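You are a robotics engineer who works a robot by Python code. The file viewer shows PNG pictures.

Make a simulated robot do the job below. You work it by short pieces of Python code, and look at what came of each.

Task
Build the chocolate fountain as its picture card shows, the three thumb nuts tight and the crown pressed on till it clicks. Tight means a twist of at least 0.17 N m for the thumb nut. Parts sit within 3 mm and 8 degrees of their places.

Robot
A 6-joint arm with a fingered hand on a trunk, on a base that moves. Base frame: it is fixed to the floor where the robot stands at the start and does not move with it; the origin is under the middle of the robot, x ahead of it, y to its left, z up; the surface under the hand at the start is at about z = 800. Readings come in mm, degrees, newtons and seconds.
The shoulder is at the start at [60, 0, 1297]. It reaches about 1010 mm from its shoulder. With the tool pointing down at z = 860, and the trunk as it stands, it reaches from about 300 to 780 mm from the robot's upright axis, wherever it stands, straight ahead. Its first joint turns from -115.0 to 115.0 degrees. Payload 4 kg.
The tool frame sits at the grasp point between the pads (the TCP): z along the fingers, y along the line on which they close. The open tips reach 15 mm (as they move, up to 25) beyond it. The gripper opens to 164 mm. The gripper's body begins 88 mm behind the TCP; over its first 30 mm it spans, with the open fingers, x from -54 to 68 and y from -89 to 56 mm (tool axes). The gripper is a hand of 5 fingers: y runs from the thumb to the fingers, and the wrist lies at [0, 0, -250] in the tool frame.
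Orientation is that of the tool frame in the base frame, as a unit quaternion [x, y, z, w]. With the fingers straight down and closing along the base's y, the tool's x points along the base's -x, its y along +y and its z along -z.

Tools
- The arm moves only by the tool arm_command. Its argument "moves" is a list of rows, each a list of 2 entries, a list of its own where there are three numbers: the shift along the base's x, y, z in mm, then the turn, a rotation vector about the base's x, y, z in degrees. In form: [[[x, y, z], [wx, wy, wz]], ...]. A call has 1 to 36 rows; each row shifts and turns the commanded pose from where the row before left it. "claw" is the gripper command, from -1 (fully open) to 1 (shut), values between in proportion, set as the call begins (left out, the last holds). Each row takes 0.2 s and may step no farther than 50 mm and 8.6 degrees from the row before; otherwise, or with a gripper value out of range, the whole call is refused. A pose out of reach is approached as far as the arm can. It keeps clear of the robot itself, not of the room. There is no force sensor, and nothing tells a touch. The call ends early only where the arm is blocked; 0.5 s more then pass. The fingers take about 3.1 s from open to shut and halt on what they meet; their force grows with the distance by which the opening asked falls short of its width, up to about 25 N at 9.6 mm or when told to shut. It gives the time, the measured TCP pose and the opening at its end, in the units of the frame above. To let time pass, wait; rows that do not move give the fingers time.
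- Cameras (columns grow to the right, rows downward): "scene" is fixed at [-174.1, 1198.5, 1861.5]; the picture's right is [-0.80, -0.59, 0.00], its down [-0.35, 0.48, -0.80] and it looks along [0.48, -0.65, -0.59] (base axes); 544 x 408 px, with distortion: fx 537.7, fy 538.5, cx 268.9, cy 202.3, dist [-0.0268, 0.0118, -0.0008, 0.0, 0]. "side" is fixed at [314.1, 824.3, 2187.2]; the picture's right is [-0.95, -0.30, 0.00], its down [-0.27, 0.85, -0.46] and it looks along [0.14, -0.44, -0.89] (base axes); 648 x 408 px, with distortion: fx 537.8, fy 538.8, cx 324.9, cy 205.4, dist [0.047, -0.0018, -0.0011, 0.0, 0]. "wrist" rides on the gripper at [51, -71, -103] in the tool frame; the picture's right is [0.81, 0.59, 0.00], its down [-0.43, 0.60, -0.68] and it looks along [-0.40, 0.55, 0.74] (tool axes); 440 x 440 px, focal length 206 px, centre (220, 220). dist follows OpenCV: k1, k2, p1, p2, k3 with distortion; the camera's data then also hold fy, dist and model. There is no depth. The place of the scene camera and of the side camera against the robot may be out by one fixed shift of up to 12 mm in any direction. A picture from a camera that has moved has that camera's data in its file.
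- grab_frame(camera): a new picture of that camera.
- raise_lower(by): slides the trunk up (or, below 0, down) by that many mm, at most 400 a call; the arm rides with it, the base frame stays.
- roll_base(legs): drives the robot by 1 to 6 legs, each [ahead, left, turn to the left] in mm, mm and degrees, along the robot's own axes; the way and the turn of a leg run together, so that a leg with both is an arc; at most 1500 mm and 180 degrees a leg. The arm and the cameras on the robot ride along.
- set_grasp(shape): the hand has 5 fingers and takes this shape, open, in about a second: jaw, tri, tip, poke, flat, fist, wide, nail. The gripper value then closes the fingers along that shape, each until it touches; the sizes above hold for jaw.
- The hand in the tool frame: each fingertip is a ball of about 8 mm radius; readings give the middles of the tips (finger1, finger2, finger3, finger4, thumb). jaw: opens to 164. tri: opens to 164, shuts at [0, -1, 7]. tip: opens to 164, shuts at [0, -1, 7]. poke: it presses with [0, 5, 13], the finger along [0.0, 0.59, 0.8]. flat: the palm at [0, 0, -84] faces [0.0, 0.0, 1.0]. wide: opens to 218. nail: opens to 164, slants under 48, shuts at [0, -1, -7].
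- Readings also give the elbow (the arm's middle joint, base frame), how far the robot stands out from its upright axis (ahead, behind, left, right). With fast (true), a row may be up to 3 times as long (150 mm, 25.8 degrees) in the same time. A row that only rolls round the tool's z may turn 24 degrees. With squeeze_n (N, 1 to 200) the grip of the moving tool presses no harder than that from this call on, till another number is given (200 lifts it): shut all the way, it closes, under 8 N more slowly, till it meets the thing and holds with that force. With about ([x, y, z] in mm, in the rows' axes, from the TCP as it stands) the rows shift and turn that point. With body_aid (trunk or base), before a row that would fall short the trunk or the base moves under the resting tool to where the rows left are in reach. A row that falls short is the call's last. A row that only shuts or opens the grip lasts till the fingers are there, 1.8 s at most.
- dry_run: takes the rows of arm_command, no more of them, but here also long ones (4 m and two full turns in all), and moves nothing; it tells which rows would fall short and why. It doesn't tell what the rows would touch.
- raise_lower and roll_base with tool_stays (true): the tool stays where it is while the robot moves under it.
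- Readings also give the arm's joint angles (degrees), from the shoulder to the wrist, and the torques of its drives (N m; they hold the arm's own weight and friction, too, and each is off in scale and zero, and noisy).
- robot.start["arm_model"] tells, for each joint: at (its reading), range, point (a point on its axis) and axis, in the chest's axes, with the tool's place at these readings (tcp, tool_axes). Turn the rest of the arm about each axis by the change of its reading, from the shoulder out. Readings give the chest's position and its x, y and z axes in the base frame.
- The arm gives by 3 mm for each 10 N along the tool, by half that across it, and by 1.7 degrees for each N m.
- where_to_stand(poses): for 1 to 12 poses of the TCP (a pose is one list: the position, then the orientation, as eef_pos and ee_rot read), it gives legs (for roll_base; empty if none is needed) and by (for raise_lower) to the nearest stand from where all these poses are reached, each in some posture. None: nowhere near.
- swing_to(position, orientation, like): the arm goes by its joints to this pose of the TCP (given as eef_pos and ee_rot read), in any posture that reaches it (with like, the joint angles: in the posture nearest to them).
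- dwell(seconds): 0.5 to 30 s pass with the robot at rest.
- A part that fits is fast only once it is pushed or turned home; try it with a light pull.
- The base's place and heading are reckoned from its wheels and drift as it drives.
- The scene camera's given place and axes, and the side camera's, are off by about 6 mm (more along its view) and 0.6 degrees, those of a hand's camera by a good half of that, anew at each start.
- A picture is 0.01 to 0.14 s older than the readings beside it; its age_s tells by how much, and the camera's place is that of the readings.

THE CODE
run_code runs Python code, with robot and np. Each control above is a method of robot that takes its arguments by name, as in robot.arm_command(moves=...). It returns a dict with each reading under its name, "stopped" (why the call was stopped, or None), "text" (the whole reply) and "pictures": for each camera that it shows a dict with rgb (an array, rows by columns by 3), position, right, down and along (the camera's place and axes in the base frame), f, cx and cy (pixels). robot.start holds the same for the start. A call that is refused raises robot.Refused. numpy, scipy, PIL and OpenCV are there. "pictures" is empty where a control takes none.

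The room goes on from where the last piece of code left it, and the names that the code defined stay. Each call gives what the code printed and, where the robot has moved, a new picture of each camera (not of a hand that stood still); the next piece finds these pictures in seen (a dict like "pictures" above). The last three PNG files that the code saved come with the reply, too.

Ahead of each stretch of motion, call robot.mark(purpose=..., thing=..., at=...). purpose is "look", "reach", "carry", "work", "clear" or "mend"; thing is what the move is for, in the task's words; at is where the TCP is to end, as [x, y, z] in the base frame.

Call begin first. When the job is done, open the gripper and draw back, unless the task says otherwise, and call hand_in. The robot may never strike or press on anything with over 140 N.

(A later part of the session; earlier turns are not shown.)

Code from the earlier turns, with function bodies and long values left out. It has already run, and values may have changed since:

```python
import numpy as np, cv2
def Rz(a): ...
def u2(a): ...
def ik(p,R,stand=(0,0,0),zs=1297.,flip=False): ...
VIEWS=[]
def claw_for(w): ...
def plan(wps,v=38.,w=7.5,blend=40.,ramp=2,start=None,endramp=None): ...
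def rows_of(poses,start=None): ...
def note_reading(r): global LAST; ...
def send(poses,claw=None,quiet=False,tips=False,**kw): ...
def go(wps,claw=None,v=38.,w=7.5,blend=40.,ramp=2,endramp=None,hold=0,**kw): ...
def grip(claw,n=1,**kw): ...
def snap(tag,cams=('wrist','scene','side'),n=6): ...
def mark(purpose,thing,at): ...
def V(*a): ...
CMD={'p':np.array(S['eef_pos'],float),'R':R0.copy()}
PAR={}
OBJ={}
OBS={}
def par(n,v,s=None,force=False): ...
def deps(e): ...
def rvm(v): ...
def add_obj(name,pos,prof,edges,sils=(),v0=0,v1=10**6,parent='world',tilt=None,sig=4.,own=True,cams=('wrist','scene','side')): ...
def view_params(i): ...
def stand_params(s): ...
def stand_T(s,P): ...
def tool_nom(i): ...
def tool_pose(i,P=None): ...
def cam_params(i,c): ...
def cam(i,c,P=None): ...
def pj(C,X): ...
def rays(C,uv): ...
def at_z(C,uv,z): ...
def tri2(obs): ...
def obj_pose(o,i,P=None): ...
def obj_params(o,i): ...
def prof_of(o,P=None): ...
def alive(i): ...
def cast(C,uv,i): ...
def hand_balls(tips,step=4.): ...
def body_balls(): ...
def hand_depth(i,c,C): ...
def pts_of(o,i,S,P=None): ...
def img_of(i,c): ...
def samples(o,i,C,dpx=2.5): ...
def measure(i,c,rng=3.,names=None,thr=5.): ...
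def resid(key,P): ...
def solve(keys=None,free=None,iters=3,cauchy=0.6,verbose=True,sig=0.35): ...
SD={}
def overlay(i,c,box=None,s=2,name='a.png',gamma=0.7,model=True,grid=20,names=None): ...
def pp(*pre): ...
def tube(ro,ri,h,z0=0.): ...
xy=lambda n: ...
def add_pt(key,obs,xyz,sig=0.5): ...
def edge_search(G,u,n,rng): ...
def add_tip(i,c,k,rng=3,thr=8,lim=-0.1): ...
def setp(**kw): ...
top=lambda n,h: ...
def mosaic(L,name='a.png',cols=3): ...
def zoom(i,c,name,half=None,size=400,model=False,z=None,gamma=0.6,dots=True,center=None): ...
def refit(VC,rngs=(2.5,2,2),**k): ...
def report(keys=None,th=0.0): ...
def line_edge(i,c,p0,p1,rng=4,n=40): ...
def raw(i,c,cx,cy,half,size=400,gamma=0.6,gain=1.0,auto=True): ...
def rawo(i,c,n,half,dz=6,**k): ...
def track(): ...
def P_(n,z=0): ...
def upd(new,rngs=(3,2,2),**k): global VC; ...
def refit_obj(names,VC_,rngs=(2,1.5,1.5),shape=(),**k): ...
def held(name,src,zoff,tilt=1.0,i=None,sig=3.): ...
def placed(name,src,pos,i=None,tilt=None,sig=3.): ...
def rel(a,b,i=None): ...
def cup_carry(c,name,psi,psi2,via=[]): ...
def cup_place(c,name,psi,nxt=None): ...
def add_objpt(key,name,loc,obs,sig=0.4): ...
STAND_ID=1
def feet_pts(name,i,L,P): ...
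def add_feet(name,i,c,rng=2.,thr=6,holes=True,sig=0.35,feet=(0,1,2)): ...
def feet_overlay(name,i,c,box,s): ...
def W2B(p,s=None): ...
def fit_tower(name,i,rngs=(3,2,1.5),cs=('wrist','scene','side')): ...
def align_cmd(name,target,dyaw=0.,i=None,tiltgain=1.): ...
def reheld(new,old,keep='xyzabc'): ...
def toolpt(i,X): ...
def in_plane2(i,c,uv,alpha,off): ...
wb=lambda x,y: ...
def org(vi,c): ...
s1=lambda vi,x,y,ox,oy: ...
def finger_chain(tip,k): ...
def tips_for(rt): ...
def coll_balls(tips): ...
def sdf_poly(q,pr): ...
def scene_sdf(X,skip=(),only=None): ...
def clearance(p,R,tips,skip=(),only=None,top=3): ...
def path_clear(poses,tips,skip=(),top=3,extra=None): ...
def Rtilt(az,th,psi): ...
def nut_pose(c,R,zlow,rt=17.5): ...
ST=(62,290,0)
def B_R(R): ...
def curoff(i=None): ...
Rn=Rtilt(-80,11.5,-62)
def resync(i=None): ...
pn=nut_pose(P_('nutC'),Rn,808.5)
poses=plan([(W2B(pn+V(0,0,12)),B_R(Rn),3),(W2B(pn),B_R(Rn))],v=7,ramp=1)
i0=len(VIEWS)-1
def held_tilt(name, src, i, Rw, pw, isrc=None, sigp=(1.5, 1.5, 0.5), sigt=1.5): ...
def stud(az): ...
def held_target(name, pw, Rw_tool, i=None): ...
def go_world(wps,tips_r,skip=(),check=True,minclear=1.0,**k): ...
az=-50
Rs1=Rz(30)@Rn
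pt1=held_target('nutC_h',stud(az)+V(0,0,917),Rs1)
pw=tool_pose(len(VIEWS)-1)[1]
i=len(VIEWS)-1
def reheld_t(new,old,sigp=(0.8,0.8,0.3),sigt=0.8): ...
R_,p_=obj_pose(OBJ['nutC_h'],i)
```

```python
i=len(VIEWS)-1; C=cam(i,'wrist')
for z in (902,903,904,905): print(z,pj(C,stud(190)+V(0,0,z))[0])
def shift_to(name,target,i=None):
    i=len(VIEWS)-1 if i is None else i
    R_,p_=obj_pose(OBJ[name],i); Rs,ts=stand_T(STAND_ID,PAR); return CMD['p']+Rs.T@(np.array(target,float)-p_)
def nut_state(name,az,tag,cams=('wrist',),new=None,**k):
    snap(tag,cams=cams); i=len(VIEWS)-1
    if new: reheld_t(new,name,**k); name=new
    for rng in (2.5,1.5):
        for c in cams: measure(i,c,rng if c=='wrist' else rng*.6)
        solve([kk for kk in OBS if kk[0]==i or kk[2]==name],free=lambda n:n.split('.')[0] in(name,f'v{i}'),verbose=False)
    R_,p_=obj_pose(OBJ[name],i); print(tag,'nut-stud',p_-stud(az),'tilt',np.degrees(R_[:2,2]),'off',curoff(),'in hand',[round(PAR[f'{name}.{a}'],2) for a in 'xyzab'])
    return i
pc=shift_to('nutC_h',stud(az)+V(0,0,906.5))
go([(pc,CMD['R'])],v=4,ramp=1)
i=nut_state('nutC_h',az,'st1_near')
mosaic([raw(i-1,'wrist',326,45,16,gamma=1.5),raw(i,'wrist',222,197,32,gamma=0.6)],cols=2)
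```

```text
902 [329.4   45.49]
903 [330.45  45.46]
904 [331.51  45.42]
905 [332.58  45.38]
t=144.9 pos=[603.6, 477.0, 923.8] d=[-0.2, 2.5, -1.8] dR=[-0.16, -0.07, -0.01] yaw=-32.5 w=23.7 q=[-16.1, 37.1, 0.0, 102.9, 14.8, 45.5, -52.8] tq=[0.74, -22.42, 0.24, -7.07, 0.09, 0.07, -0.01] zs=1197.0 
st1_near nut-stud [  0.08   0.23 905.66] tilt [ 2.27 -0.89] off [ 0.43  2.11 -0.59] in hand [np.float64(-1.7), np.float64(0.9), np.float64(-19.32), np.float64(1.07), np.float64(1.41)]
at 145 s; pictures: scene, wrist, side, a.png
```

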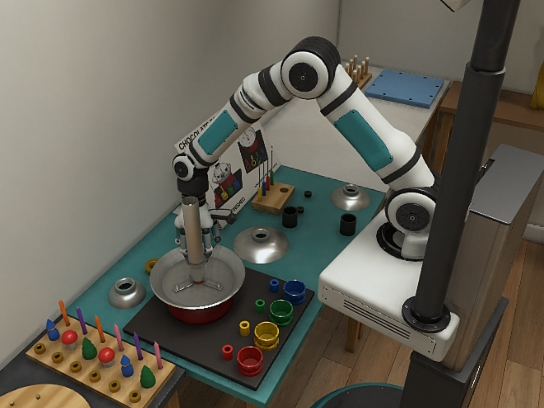

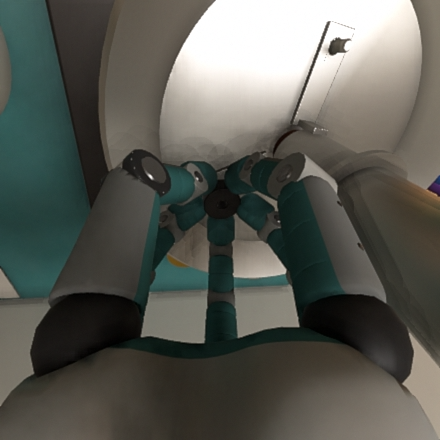

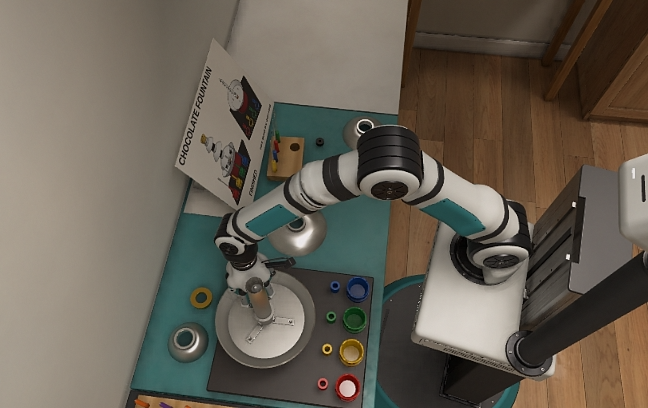

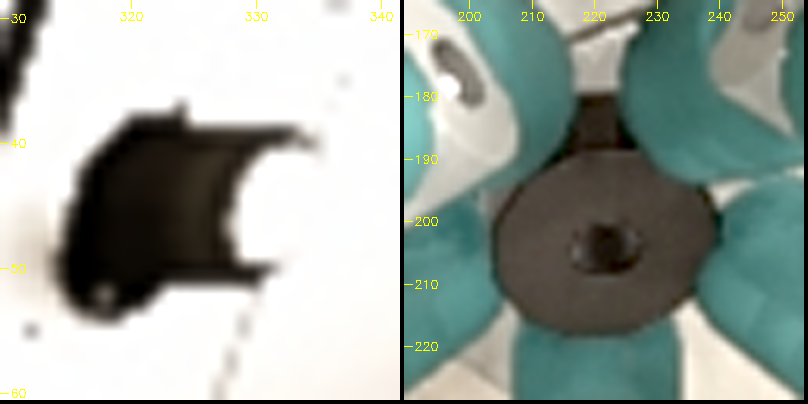

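```python
go([(CMD['p']+V(0.15,-0.15,-4),CMD['R'])],v=1.5,ramp=0,tips=True)
i=nut_state('nutC_h',az,'st1_touch',new='nutC_h2',sigp=(0.8,0.8,0.8))
mosaic([raw(k,'wrist',222,197,32,gamma=0.6) for k in (i-1,i)],cols=2)
```

```text
t=146.0 pos=[602.7, 476.8, 922.1] d=[-1.2, 2.4, 0.5] dR=[-0.16, -0.07, -0.01] yaw=-32.5 w=24.9 q=[-16.1, 37.4, 0.0, 103.0, 14.8, 45.2, -52.9] tq=[0.89, -22.46, 0.51, -7.44, 0.13, 0.11, -0.02] zs=1197.0 
   tips [[17.9, -5.9, 6.5], [10.3, 14.9, 5.6], [-10.0, 13.9, 6.4], [-16.5, -6.5, 4.8], [-0.2, -17.8, 4.7]]
st1_touch nut-stud [ -0.27  -0.39 902.98] tilt [ 2.45 -0.75] off [-0.03  1.37  0.62] in hand [np.float64(-1.14), np.float64(0.81), np.float64(-19.27), np.float64(-0.01), np.float64(0.28)]
at 146 s; pictures: scene, wrist, side, a.png
```

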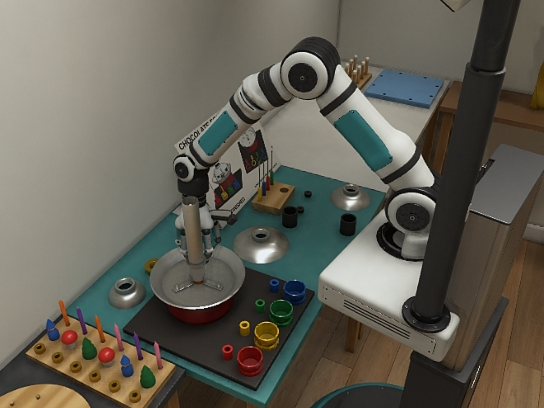

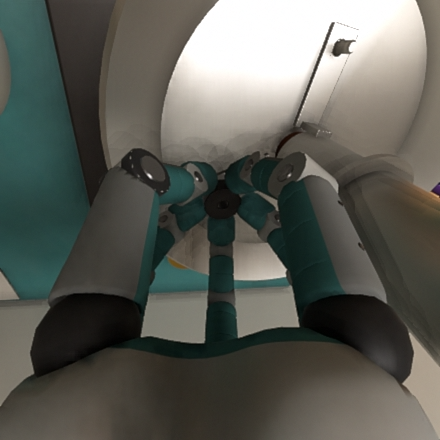

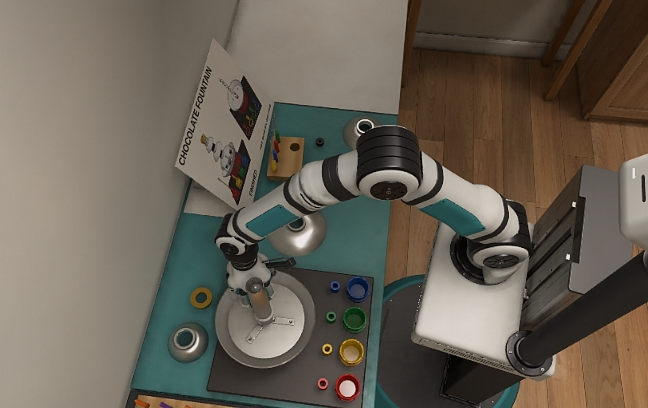

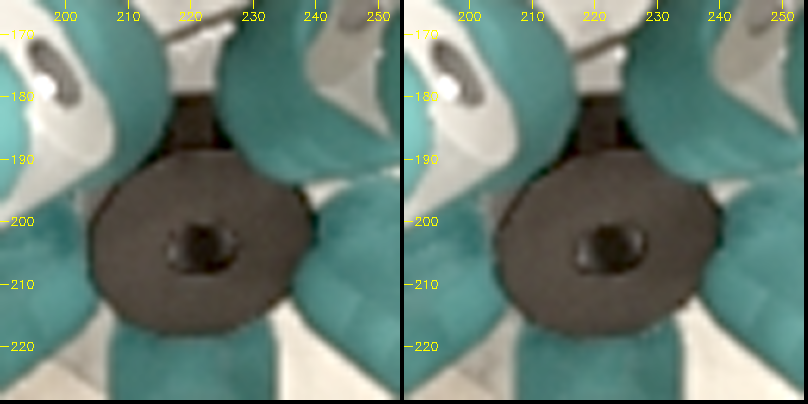

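```python
go([(CMD['p']+V(0,0,-3),CMD['R'])],v=1.5,ramp=0,tips=True)
i=nut_state('nutC_h2',az,'st1_touch2',new='nutC_h3',sigp=(0.8,0.8,0.8))
mosaic([raw(k,'wrist',222,197,32,gamma=0.6) for k in (i-1,i)],cols=2)
```

```text
t=146.9 pos=[603.8, 476.5, 918.2] d=[-0.1, 2.1, -0.4] dR=[-0.24, 0.07, 0.01] yaw=-32.5 w=24.0 q=[-16.1, 37.9, 0.0, 102.7, 14.8, 45.2, -52.9] tq=[1.27, -21.7, 1.1, -7.73, 0.07, -0.07, -0.01] zs=1197.0 
   tips [[17.9, -5.9, 6.5], [10.3, 14.9, 5.6], [-10.0, 13.9, 6.4], [-15.4, -6.6, 3.6], [0.2, -18.7, 5.3]]
st1_touch2 nut-stud [ -0.29  -0.   899.58] tilt [ 3.29 -0.24] off [0.19 1.82 0.48] in hand [np.float64(-1.21), np.float64(0.85), np.float64(-19.54), np.float64(-0.06), np.float64(0.8)]
at 147 s; pictures: scene, wrist, side, a.png
```

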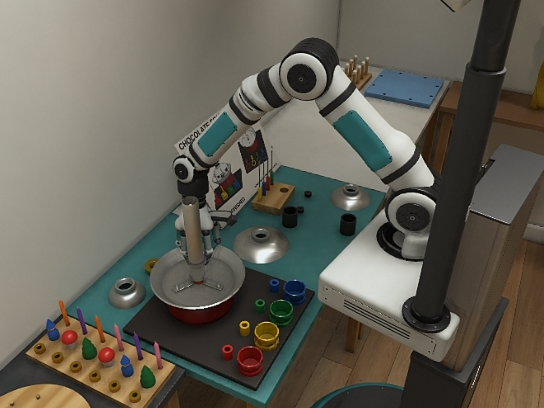

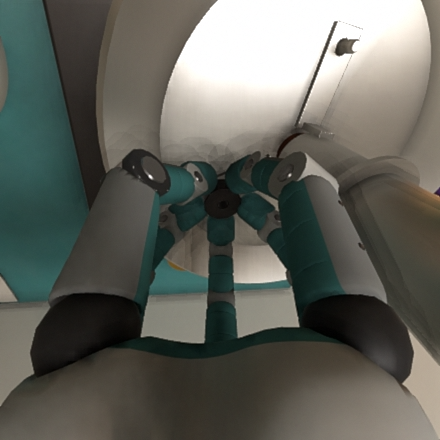

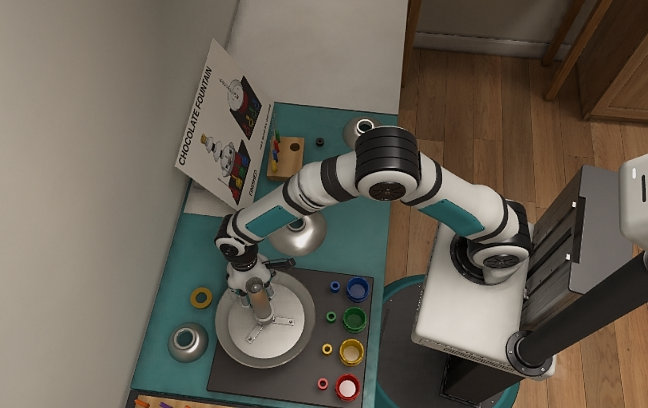

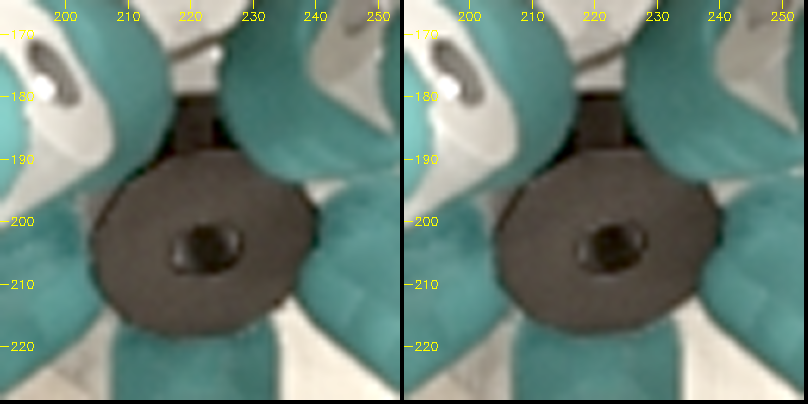

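```python
go([(CMD['p']+V(0,0,-3),CMD['R'])],v=1.5,ramp=0,tips=True)
i=nut_state('nutC_h3',az,'st1_touch3',new='nutC_h4',sigp=(0.8,0.8,0.5),sigt=0.5)
mosaic([raw(k,'wrist',222,197,32,gamma=0.6) for k in (i-1,i)],cols=2)
```

```text
t=147.8 pos=[603.7, 474.7, 917.3] d=[-0.2, 0.3, 1.7] dR=[-0.13, 0.04, -0.0] yaw=-32.5 w=23.9 q=[-16.0, 38.1, 0.0, 102.7, 14.9, 44.9, -53.1] tq=[2.47, -19.87, 0.48, -6.67, -0.25, -0.46, 0.0] zs=1197.1 
   tips [[17.6, -6.0, 7.4], [10.3, 14.9, 5.6], [-9.5, 12.9, 6.0], [-15.4, -6.6, 3.6], [0.0, -18.4, 5.9]]
st1_touch3 nut-stud [ -0.84   0.21 898.12] tilt [ 3.01 -0.26] off [0.14 1.3  1.65] in hand [np.float64(-1.06), np.float64(1.77), np.float64(-19.22), np.float64(-0.1), np.float64(-0.17)]
at 148 s; pictures: scene, wrist, side, a.png
```

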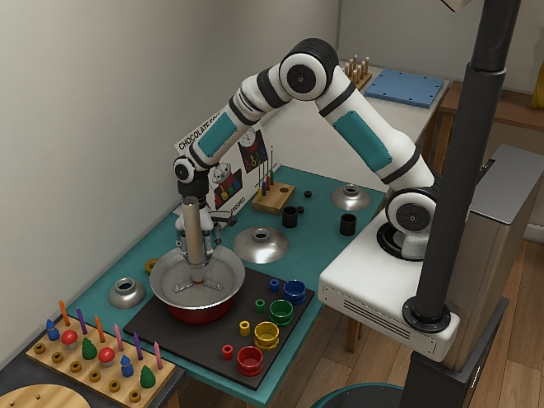

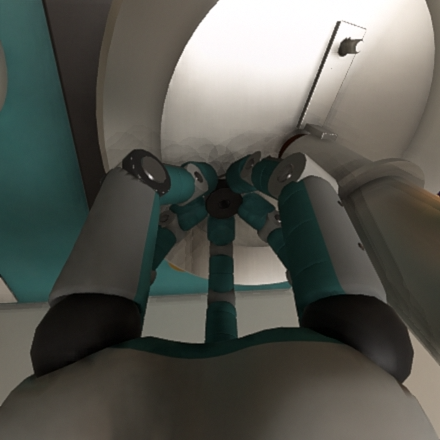

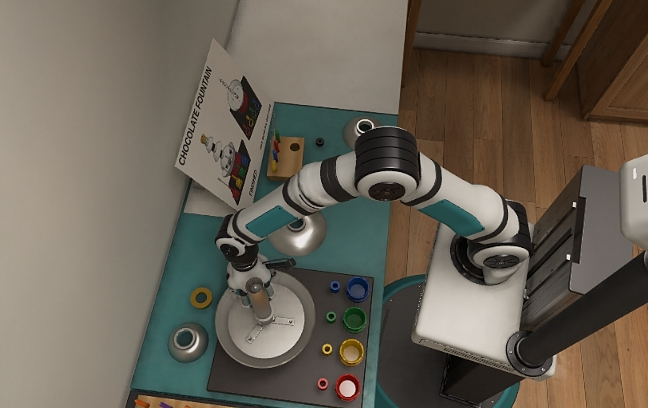

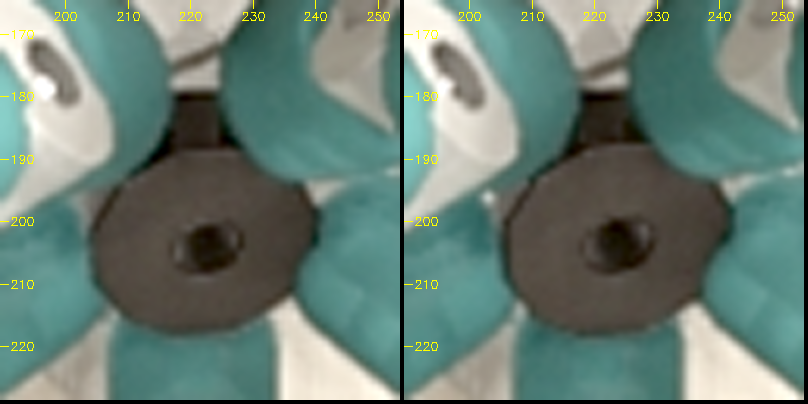

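```python
def twist_poses(az,deg,n,dz=0.,start=None):
    c=W2B(stud(az)); p0,R0_=start or (CMD['p'],CMD['R']); off=curoff(); c=c-V(off[0],off[1],0)
    return [(c+Rz(deg*k/n)@(p0-c)+V(0,0,dz*k/n),Rz(deg*k/n)@R0_) for k in range(1,n+1)]
mark('work','thumb nut',CMD['p'])
poses=twist_poses(az,-7,3); print(path_clear(poses,18,skip=('st1',)))
send(poses,tips=True)
i=nut_state('nutC_h4',az,'st1_tw',new='nutC_h5',sigp=(0.8,0.8,0.5),sigt=1.5)
mosaic([raw(k,'wrist',222,197,32,gamma=0.6) for k in (i-1,i)],cols=2)
def orbit_R(az,th=12): return Rtilt(az+180,th,az+180-54)
TIP3=V(-52.9,72.8,7)
def orbit_pose(az,ang,rad,z,R=None,tip=TIP3):
    R=orbit_R(az) if R is None else R; return stud(az)+rad*u2(ang)+V(0,0,z)-R@tip
for a_ in (-50,70,190):
    R=orbit_R(a_); cl={}
    for ang in range(0,360,30):
        for d,nm,part in clearance(orbit_pose(a_,ang,17,906),R,90,top=5):
            if nm not in cl or d<cl[nm][0]: cl[nm]=(d,part,ang)
    print(a_,cl,ik(orbit_pose(a_,a_,17,906),R,ST,1197)[0].round())
```

```text
[(2.2, 'tower2', 'f1prox', 2), (5.4, 'basin', 'f4mid', 0), (6.4, 'foot0', 'f4dist', 2)]
t=148.7 pos=[603.6, 474.8, 917.2] d=[-0.2, 0.6, 1.6] dR=[-0.25, 0.25, 0.5] yaw=-39.0 w=24.1 q=[-15.9, 37.7, 0.0, 103.6, 15.8, 43.6, -47.4] tq=[1.96, -20.82, 0.4, -6.85, 0.01, -0.61, 0.06] zs=1197.8 
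   tips [[17.6, -6.0, 7.4], [10.3, 14.9, 5.6], [-9.5, 12.9, 6.0], [-15.4, -6.6, 3.6], [0.0, -18.4, 5.9]]
st1_tw nut-stud [ -0.82   0.08 898.12] tilt [ 3.13 -0.44] off [0.18 1.55 1.49] in hand [np.float64(-1.25), np.float64(1.42), np.float64(-19.06), np.float64(-0.08), np.float64(-0.08)]
-50 {'foot0': (3.5, 'f3dist', 120), 'basin': (3.5, 'f2dist', 90), 'tower2': (15.2, 'f3dist', 120), 'aug2': (20.5, 'f3dist', 120), 'seal2': (21.0, 'f3dist', 120)} [ -16.   36.    0.  103.  -18.   37. -136.]
70 {'foot1': (3.5, 'f3dist', 240), 'basin': (3.5, 'f2dist', 210), 'tower2': (15.2, 'f3dist', 240), 'aug2': (20.4, 'f3dist', 240), 'seal2': (21.0, 'f3dist', 240)} [-35.  43.   0.  91.  11.  37. 101.]
190 {'foot2': (3.5, 'f3dist', 0), 'basin': (3.5, 'f2dist', 330), 'tower2': (15.2, 'f3dist', 0), 'aug2': (20.5, 'f3dist', 0), 'seal2': (21.0, 'f3dist', 0)} [-33.  21.   0. 130.   7.  40. -19.]
at 149 s; pictures: scene, wrist, side, a.png
```

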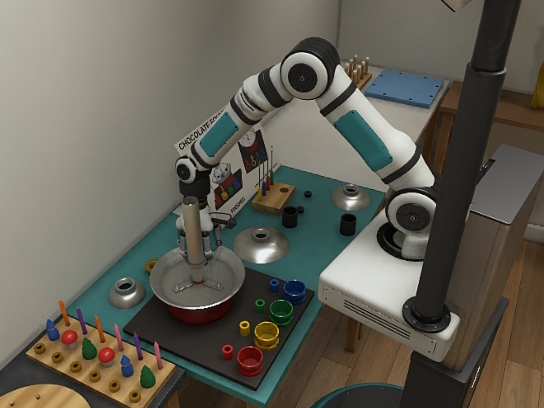

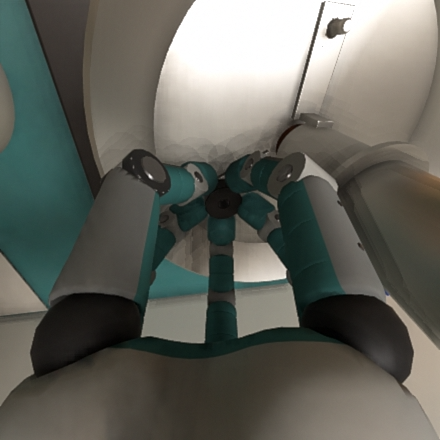

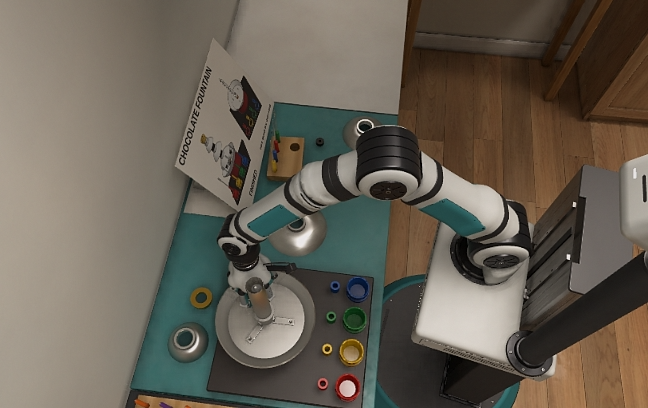

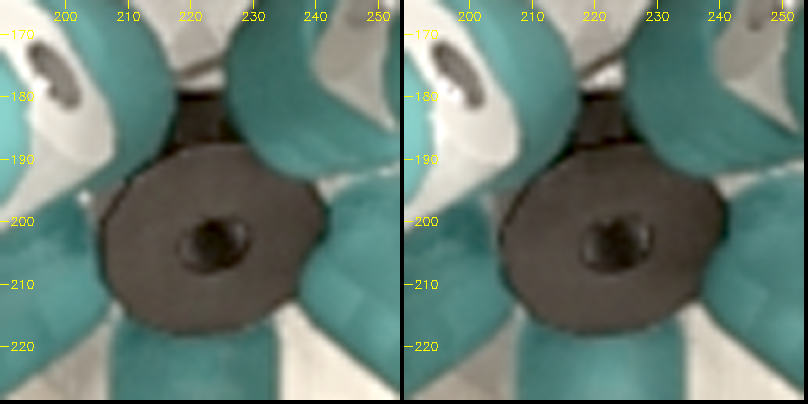

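```python
def orbit_R(az,th=15): return Rtilt(az+180,th,az+180-54)
R=orbit_R(az); cl={}
for ang in range(0,360,30):
    for d,nm,part in clearance(orbit_pose(az,ang,17,906),R,90,top=5):
        if nm not in cl or d<cl[nm][0]: cl[nm]=(d,part,ang)
print(cl)
mark('clear','thumb nut',CMD['p']+V(0,0,30)+60*u2(az))
grip(claw_for(32),n=1,tips=False)
i=len(VIEWS)-1
placed('nut1','nutC_h5',[PAR['F.x']+60*np.cos(np.radians(az)),PAR['F.y']+60*np.sin(np.radians(az)),898.1],i=i+1,sig=1.0); OBJ['nut1']['v0']=i
Rs,ts=stand_T(1,PAR); pw=Rs@(CMD['p'])+ts
go_world([(pw+V(0,0,22)+3*u2(az),Rs1,10),(pw+V(0,0,38)+50*u2(az),Rtilt(az,9,-25))],23.5,skip=('nut1',),v=22,ramp=1,endramp=0,minclear=0.5)
OBJ['nut1']['v0']=i+1
snap('st1_off',cams=('wrist',)); i=len(VIEWS)-1
upd([(i,'wrist')],rngs=(2.5,1.5),verbose=False); pp('nut1'); print(P_('nut1')-stud(az),curoff())
zoomi=zoom(i,'wrist','nut1',30,size=500,model=True); mosaic([zoomi],cols=1)
```

```text
{'foot0': (3.5, 'f3dist', 120), 'basin': (4.7, 'f2dist', 90), 'tower2': (6.8, 'wrist', 120), 'aug2': (20.5, 'f3dist', 120), 'seal2': (21.0, 'f3dist', 120)}
t=150.0 pos=[604.5, 475.0, 915.2] d=[0.7, 0.8, -0.4] dR=[-0.22, 0.38, 0.25] yaw=-39.3 w=30.8 q=[-15.8, 37.7, 0.0, 103.6, 15.8, 43.5, -47.4] tq=[0.35, -21.71, 0.49, -7.04, 0.06, 0.08, -0.02] zs=1197.4 
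clear [(4.6, 'tower2', 'f1mid', 0), (6.7, 'basin', 'f4mid', 0), (17.6, 'foot0', 'f4dist', 0)]
t=151.3 pos=[636.1, 436.7, 953.4] d=[0.3, 1.0, -0.2] dR=[-0.04, 0.36, -0.29] yaw=-25.8 w=29.8 q=[-12.3, 36.0, 0.0, 99.2, 10.5, 49.7, -59.6] tq=[0.38, -22.38, 0.92, -7.47, 0.03, 0.01, 0.02] zs=1197.4 
nut1 .x=601.48(0.26) .y=475.97(0.56) .z=897.57(0.88)
[-0.31 -0.95  0.  ] [0.45 1.11 0.09]
at 151 s; pictures: scene, wrist, side, a.png
```

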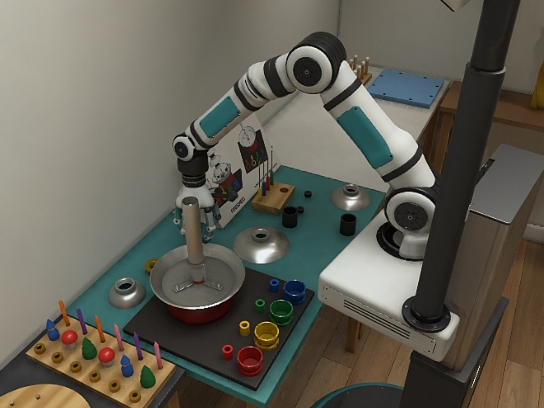

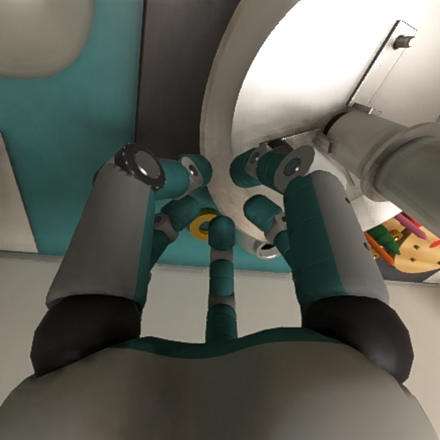

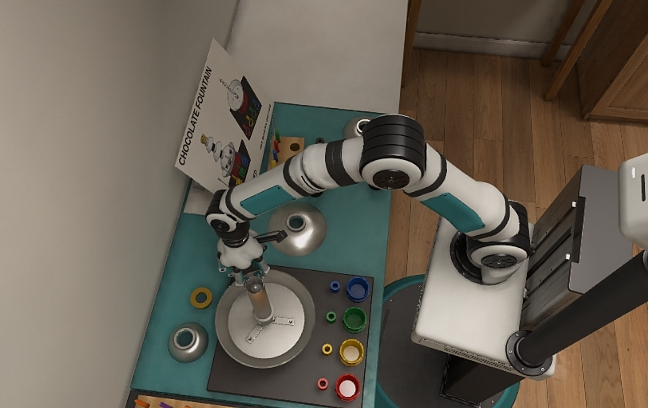

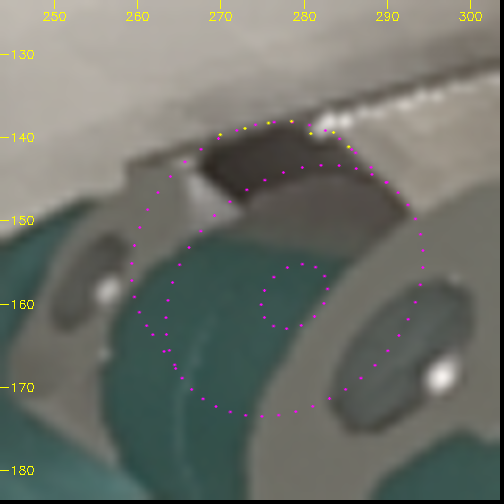

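```python
def orbit_R(az,th=13): return Rtilt(az+180,th,az+180-54)
def forearm_clear(p,R,zs=1197,st=None):
    st=st or ST; q,m=ik(p,R,st,zs); W=p-250*R[:,2]; e=u2(-q[0]+st[2]); fa=np.radians(q[1]+q[3]); f=np.sin(fa)*e+np.cos(fa)*V(0,0,1)
    s=np.arange(0,200,10.); X=W-s[:,None]*f; d=scene_sdf(X,only=('tower2',)).get('tower2',np.full(len(s),999.)); return round(float(np.min(d-(52+0.08*s))),1)
for a_ in (-50,70,190): print(a_,min(forearm_clear(orbit_pose(a_,ang,17,906),orbit_R(a_)) for ang in range(0,360,30)))
Ro=orbit_R(az)
mark('reach','thumb nut',W2B(orbit_pose(az,az,23,906)))
resync()
pA=orbit_pose(az,az,30,940)
wps=[(pA+V(0,0,4)+10*u2(az),Rtilt(az+180,6,45),20),(pA,Ro,8),(orbit_pose(az,az,24,925),Ro)]
w2=[(W2B(w[0]),B_R(w[1]))+tuple(w[2:]) for w in wps]; poses=plan(w2,v=20,w=7)
# fingers open about 10.6 mm of width per row
res=[]
for k,(p_,R_) in enumerate(poses):
    rt=min(90,23+5.3*(k+1)); res.append(clearance(p_,R_,rt,top=1)[0])
print(len(poses),min(res)); print(robot.dry_run(moves=rows_of(poses))['text'])
```

```text
-50 14.3
70 13.9
190 14.3
18 (7.6, 'nut1', 'f3dist')
every row is in reach
fingertips at the last pose, as now bent (base frame): [[676.0, 367.0, 949.0], [652.0, 381.0, 943.0], [658.0, 408.0, 939.0], [687.0, 411.0, 943.0], [695.0, 385.0, 949.0]]
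at 151 s; pictures: scene, wrist, side
```

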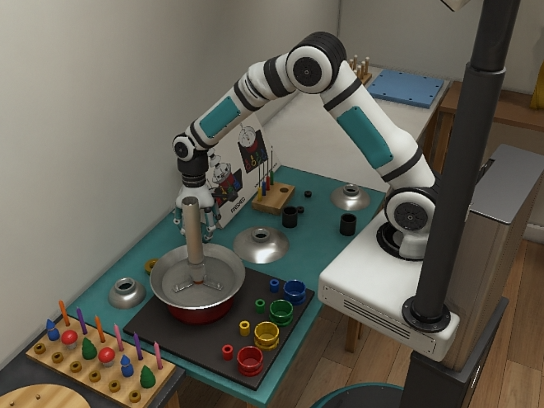

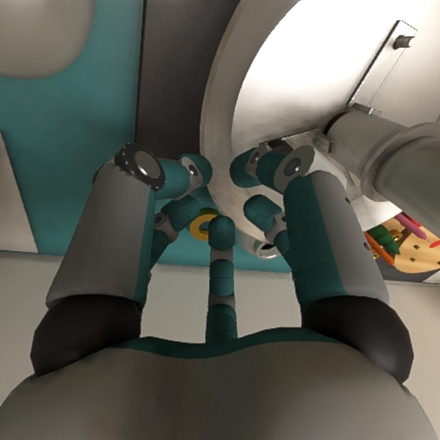

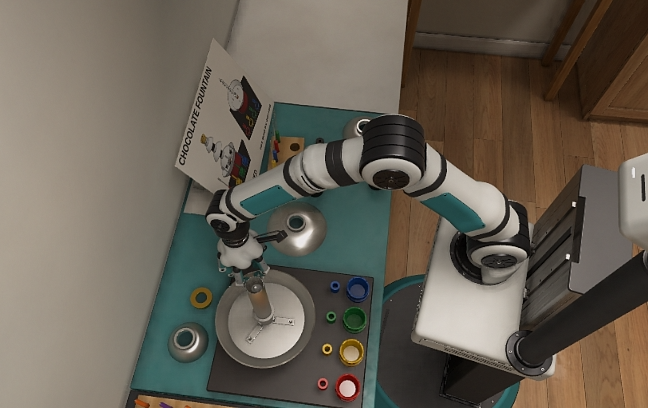

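```python
send(poses,claw=-1,tips=True)
snap('st1_orb0'); i=len(VIEWS)-1
placed('nut1b','nut1',[stud(az)[0],stud(az)[1],898.0],sig=0.7); par('nut1b.z',898,2,force=True)
upd([(i,'wrist'),(i,'scene'),(i,'side')],rngs=(3,2,1.5),verbose=False); pp('nut1b',f'v{i}.'); print(P_('nut1b')-stud(az),curoff())
Rt,pt=tool_pose(i); print('tip3',pt+Rt@np.array(LAST['fingertips'][2])-stud(az))
mosaic([overlay(i,'wrist',(130,180,310,360),3.3,None),zoom(i,'wrist','nut1b',25,size=594,model=False)],cols=2)
```

```text
t=155.3 pos=[672.7, 391.7, 951.8] d=[0.2, -0.3, -0.3] dR=[-0.19, 0.27, 0.07] yaw=76.7 w=163.8 q=[-15.8, 34.3, 0.0, 103.0, -19.3, 39.0, -135.6] tq=[0.76, -21.83, 0.82, -7.29, -0.16, -0.09, 0.02] zs=1197.4 
   tips [[86.3, -28.3, 7.6], [52.9, 72.7, 7.5], [-53.3, 73.9, 6.9], [-85.9, -28.8, 6.5], [0.3, -91.5, 7.4]]
nut1b .x=601.85(0.45) .y=476.99(0.58) .z=898.18(1.18)
v52. x=-0.03(0.27) y=0.36(0.28) z=0.18(0.18) a=0.03(0.05) b=-0.01(0.08) c=0.02(0.05)
[0.02 0.11 0.  ] [-1.03 -0.5  -0.28]
tip3 [ 13.23 -18.32 924.51]
at 155 s; pictures: scene, wrist, side, a.png
```

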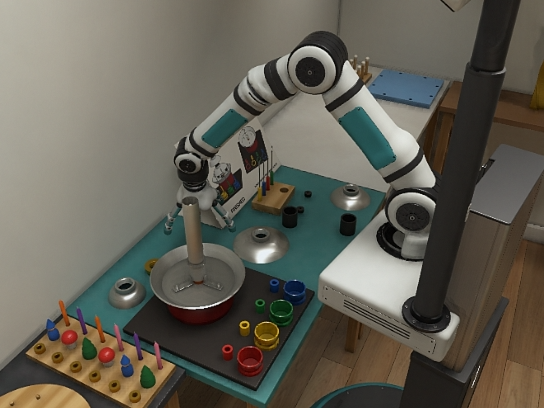

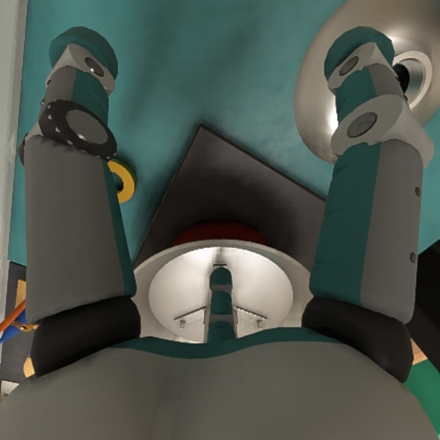

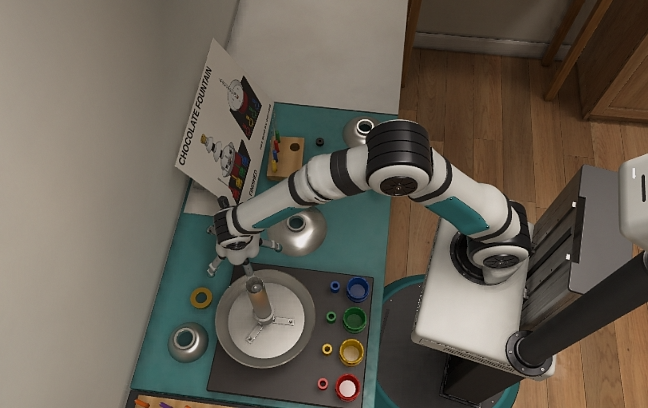

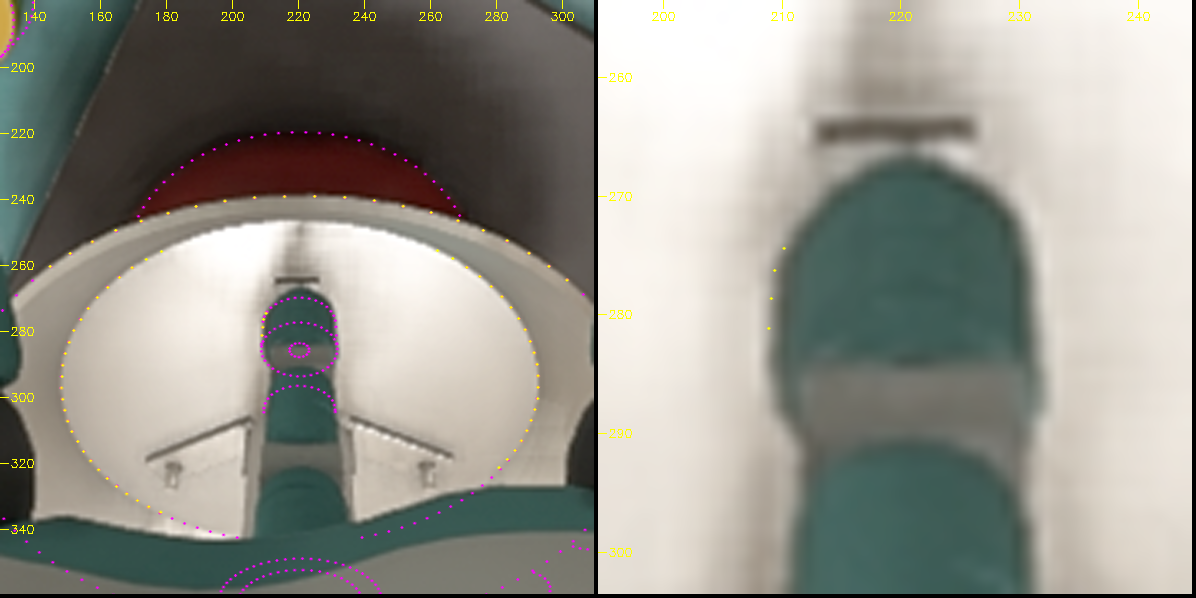

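```python
OFFo=curoff()*0.6
def orb(az,a0,a1,rad=17.0,z0=906.5,z1=None,step=20,r0=None,r1=None):
    n=int(round(abs(a1-a0)/step)); z1=z0 if z1 is None else z1; out=[]
    for k in range(1,n+1):
        r_=rad
        if r1 is not None and k==n: r_=r1
        out.append((W2B(orbit_pose(az,a0+(a1-a0)*k/n,r_,z0+(z1-z0)*k/n))-OFFo,B_R(orbit_R(az))))
    return out
def orb_state(az,name,tag):
    snap(tag,cams=('wrist',)); i=len(VIEWS)-1; old=[n for n in OBJ if n.startswith(name) and OBJ[n]['v1']>i][-1]; z=PAR[old+'.z']; new=f'{name}_{i}'
    placed(new,old,[stud(az)[0],stud(az)[1],z],sig=0.25); par(new+'.z',z,3,force=True)
    for rng in (4,2.5,1.5):
        measure(i,'wrist',rng); solve([kk for kk in OBS if kk[0]==i],free=lambda n:n.split('.')[0] in(new,f'v{i}'),verbose=False)
    Rt,pt=tool_pose(i); t=pt+Rt@np.array(LAST['fingertips'][2])-stud(az)
    print(tag,'nut z',round(PAR[new+'.z'],2),'+-',round(SD[new+'.z'],2),'tip r',np.hypot(t[0],t[1]).round(1),'ang',np.degrees(np.arctan2(t[1],t[0])).round(),'z',t[2].round(1),'off',curoff(),'tip3',LAST['fingertips'][2])
    return zoom(i,'wrist',new,25,size=500,model=False),raw(i,'wrist',*pj(cam(i,'wrist'),stud(az)+V(0,0,903))[0],25,500,gamma=0.6)
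mark('work','thumb nut',W2B(orbit_pose(az,az,17,906)))
Rb=B_R(Ro)
poses=plan([(W2B(orbit_pose(az,az,23,906.5))-OFFo,Rb)],v=8,ramp=1)+[(W2B(orbit_pose(az,az-10,19,906.5))-OFFo,Rb)]+orb(az,az-10,az-270,step=17.3)
print(path_clear(poses,90,skip=('nut1b',)))
send(poses,tips=True)
mosaic(list(orb_state(az,'nut1','st1_orb1')),cols=2)
```

```text
[(3.9, 'basin', 'f2dist', 16), (4.2, 'foot0', 'f3dist', 12), (15.0, 'tower2', 'wrist', 14)]
t=159.8 pos=[671.5, 422.7, 932.7] d=[0.7, 1.1, -1.0] dR=[-0.3, 0.22, 0.33] yaw=76.9 w=163.7 q=[-18.9, 37.2, 0.0, 101.3, -19.8, 38.5, -132.2] tq=[0.55, -22.28, 0.45, -6.36, -0.47, 0.26, -0.11] zs=1197.4 
   tips [[86.3, -28.3, 7.6], [52.9, 72.7, 7.5], [-51.6, 69.0, 8.0], [-85.9, -28.8, 6.5], [0.3, -89.8, 7.3]]
st1_orb1 nut z 897.99 +- 0.29 tip r 18.4 ang 29.0 z 906.1 off [-0.52  0.26 -0.37] tip3 [-51.6, 69.0, 8.0]
at 160 s; pictures: scene, wrist, side, a.png
```

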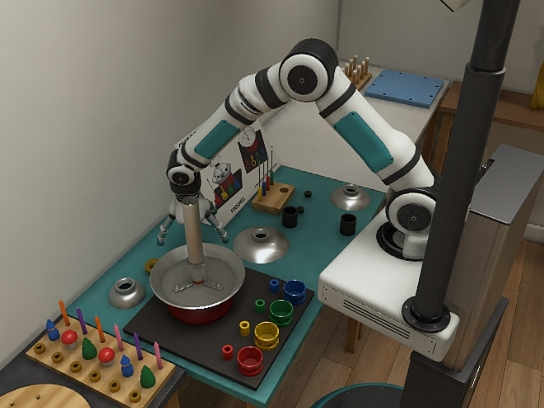

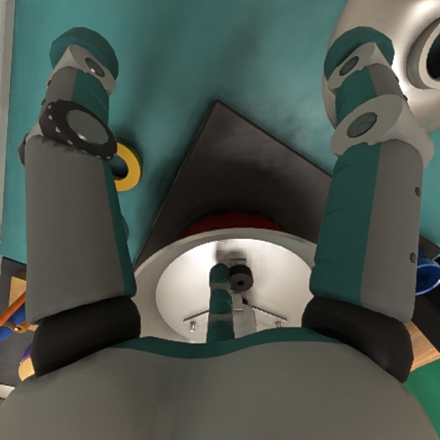

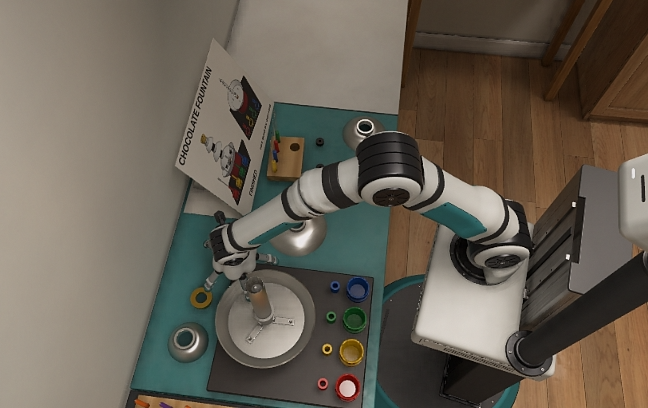

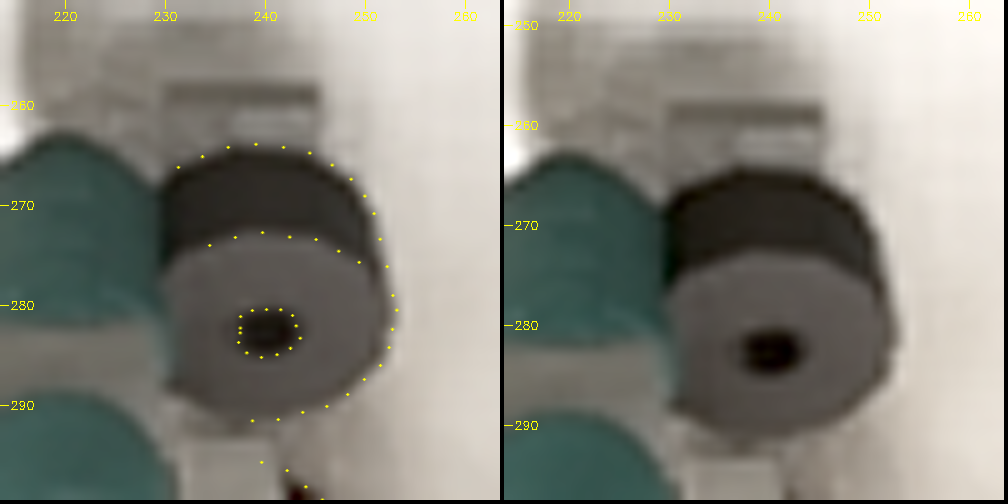

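```python
def outline(i,name,rng=1.5,zoff=None,r0=None,n=120):
    o=OBJ[name]; R,p=obj_pose(o,i); C=cam(i,'wrist'); th=np.linspace(0,2*np.pi,n,endpoint=False); r0=r0 or PAR['Nut.ro']; h=PAR['Nut.h'] if zoff is None else zoff
    E=np.c_[np.cos(th),np.sin(th),0*th]@R.T; X=p+h*R[:,2]+r0*E; u=pj(C,X); out=pj(C,X+0.1*E)-u; t=pj(C,X+0.1*np.cross(R[:,2],E))-u
    nn=np.c_[t[:,1],-t[:,0]]/np.linalg.norm(t,axis=1,keepdims=True); sc=(out*nn).sum(1)/0.1
    G=img_of(i,'wrist'); a=np.arange(-rng-.75,rng+.76,0.125); q=u[:,None]+a[None,:,None]*nn[:,None]
    pf=cv2.remap(G,q[...,0].astype(np.float32),q[...,1].astype(np.float32),cv2.INTER_LANCZOS4); g=np.linalg.norm(pf[:,8:]-pf[:,:-8],axis=2); aa=a[4:-4]
    w=np.maximum(g-0.6*g.max(1,keepdims=True),0); off=(w*aa).sum(1)/np.maximum(w.sum(1),1e-9)
    Z=hand_depth(i,'wrist',C); ui=u.round().astype(int); ok=(Z[ui[:,1],ui[:,0]]>np.linalg.norm(X-C['o'],axis=1))&(g.max(1)>5)
    return np.degrees(np.arctan2(E[:,1],E[:,0])),off/sc,ok
def harm(a,d,ok,ns=(8,10,12,14,16)):
    out=[]
    for n in ns:
        t=np.radians(a[ok]); A=np.c_[np.cos(n*t),np.sin(n*t),np.ones(len(t)),np.cos(t),np.sin(t),np.cos(2*t),np.sin(2*t),np.cos(3*t),np.sin(3*t)]
        c=np.linalg.solve(A.T@A+1e-3*np.eye(A.shape[1]),A.T@d[ok]); out.append((n,round(float(np.hypot(c[0],c[1])),3),round(float(np.degrees(np.arctan2(c[1],c[0]))/n%(360/n)),1)))
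    return out
for vi,nm in ((42,'nutC'),(41,'nutC'),(2,'nutB'),(1,'nutB'),(len(VIEWS)-1,f'nut1_{len(VIEWS)-1}')):
    a,d,ok=outline(vi,nm); print(vi,nm,ok.sum(),harm(a,d,ok))
print([(k,v['tag']) for k,v in enumerate(VIEWS)][40:])
i=len(VIEWS)-1; C=cam(i,'wrist')
for z in (890,894): print(z,pj(C,P_('F',z)+69*u2(az))[0])
print('neck/bottom edges',[pj(C,stud(az)+r_*u2(az)+V(0,0,z))[0].round(1) for r_,z in ((12,902.6),(7,898),(3,894),(3,898))])
```

```text
42 nutC 104 [(8, 0.02, 13.8), (10, 0.058, 28.5), (12, 0.153, 4.3), (14, 0.109, 6.1), (16, 0.102, 22.3)]
41 nutC 105 [(8, 0.1, 41.5), (10, 0.045, 16.7), (12, 0.212, 4.9), (14, 0.041, 25.0), (16, 0.009, 22.5)]
2 nutB 120 [(8, 0.127, 14.8), (10, 0.137, 18.9), (12, 0.025, 17.6), (14, 0.083, 23.2), (16, 0.085, 3.0)]
1 nutB 120 [(8, 0.131, 11.5), (10, 0.111, 15.5), (12, 0.079, 16.2), (14, 0.017, 23.9), (16, 0.117, 3.5)]
53 nut1_53 76 [(8, 0.23, 33.3), (10, 0.118, 11.8), (12, 0.166, 19.8), (14, 0.124, 1.6), (16, 0.111, 15.2)]
[(40, 'tower_down'), (41, 'nutC_hover'), (42, 'nutC_low'), (43, 'nutC_grip'), (44, 'nutC_lift'), (45, 'st1_hover'), (46, 'st1_near'), (47, 'st1_touch'), (48, 'st1_touch2'), (49, 'st1_touch3'), (50, 'st1_tw'), (51, 'st1_off'), (52, 'st1_orb0'), (53, 'st1_orb1')]
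890 [238.45 257.94]
894 [238.77 260.61]
neck/bottom edges [array([239.6, 264.3]), array([239. , 264.9]), array([238.4, 265.2]), array([238.8, 268. ])]
at 160 s; pictures: none, as the robot has not moved
```

```python
poses=orb(az,az-270,az-630,step=20)
send(poses,claw=-1,squeeze_n=200,tips=True)
mosaic(list(orb_state(az,'nut1','st1_orb2')),cols=2)
```

```text
t=163.9 pos=[670.5, 421.2, 932.4] d=[-0.3, -0.4, -1.3] dR=[-0.05, 0.1, 0.19] yaw=76.7 w=163.8 q=[-18.8, 37.1, 0.0, 101.5, -19.8, 38.2, -132.1] tq=[1.7, -21.97, 0.46, -6.04, -0.6, 0.37, -0.11] zs=1197.4 
   tips [[86.3, -28.3, 7.6], [52.9, 72.7, 7.5], [-54.4, 70.8, 7.0], [-85.9, -28.8, 6.5], [0.3, -89.8, 7.3]]
st1_orb2 nut z 897.79 +- 0.29 tip r 18.9 ang 37.0 z 906.1 off [-0.68 -0.67 -0.64] tip3 [-54.4, 70.8, 7.0]
at 164 s; pictures: scene, wrist, side, a.png
```

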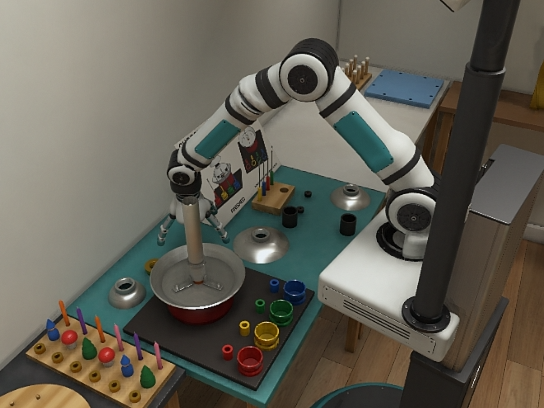

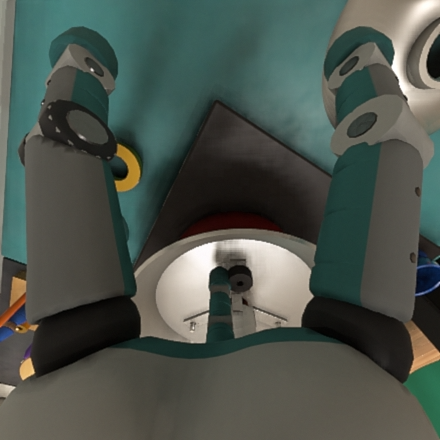

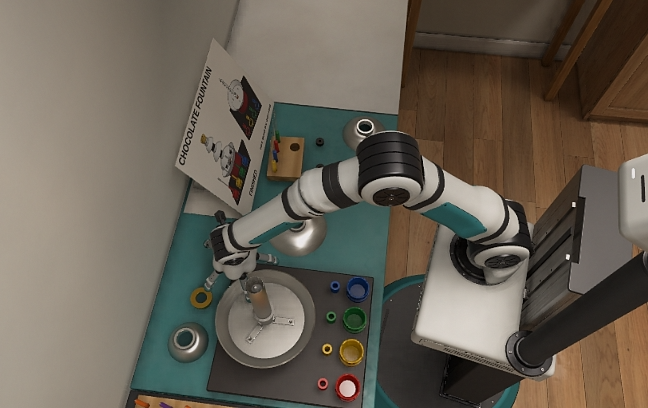

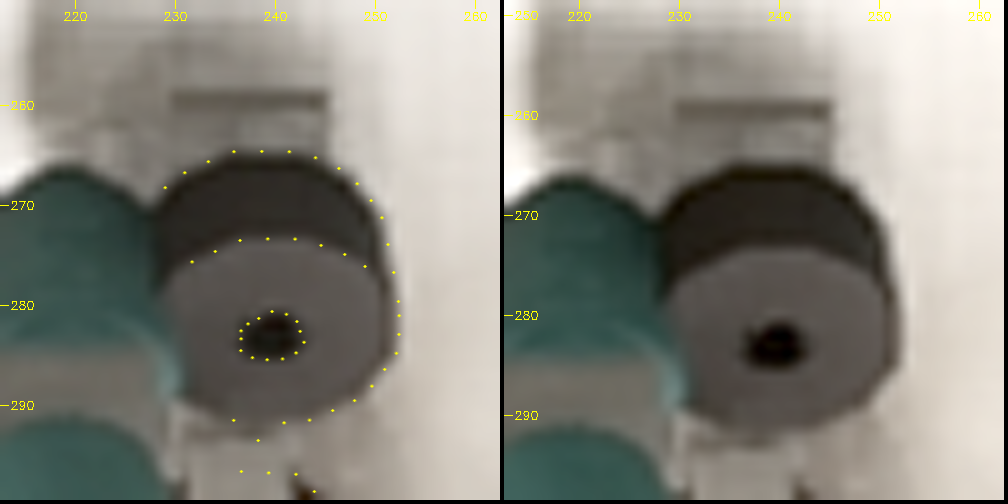

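```python
def tip_pose(az,ang,rad,z): return (W2B(orbit_pose(az,ang,rad,z))-OFFo,B_R(orbit_R(az)))
a0=az+90
poses=plan([tip_pose(az,a0,21,908)+(2,),tip_pose(az,a0,21,928)+(6,),tip_pose(az,a0,7.5,928)+(3,),tip_pose(az,a0,7.5,921.5)],v=6,ramp=1)
send(poses,tips=True)
mosaic(list(orb_state(az,'nut1','st1_top0')),cols=2)
```

```text
t=165.9 pos=[664.7, 415.8, 948.3] d=[1.2, 0.3, -0.4] dR=[0.29, 0.39, 0.35] yaw=76.8 w=163.9 q=[-18.3, 34.4, 0.0, 103.3, -18.8, 39.1, -133.8] tq=[0.7, -19.48, 0.48, -7.41, -0.11, -0.16, 0.04] zs=1197.5 
   tips [[86.3, -28.3, 7.6], [52.9, 72.7, 7.5], [-52.2, 73.2, 6.9], [-85.9, -28.8, 6.5], [0.3, -89.8, 7.3]]
st1_top0 nut z 897.65 +- 0.35 tip r 5.8 ang 39.0 z 923.4 off [-0.59 -0.48  1.03] tip3 [-52.2, 73.2, 6.9]
at 166 s; pictures: scene, wrist, side, a.png
```

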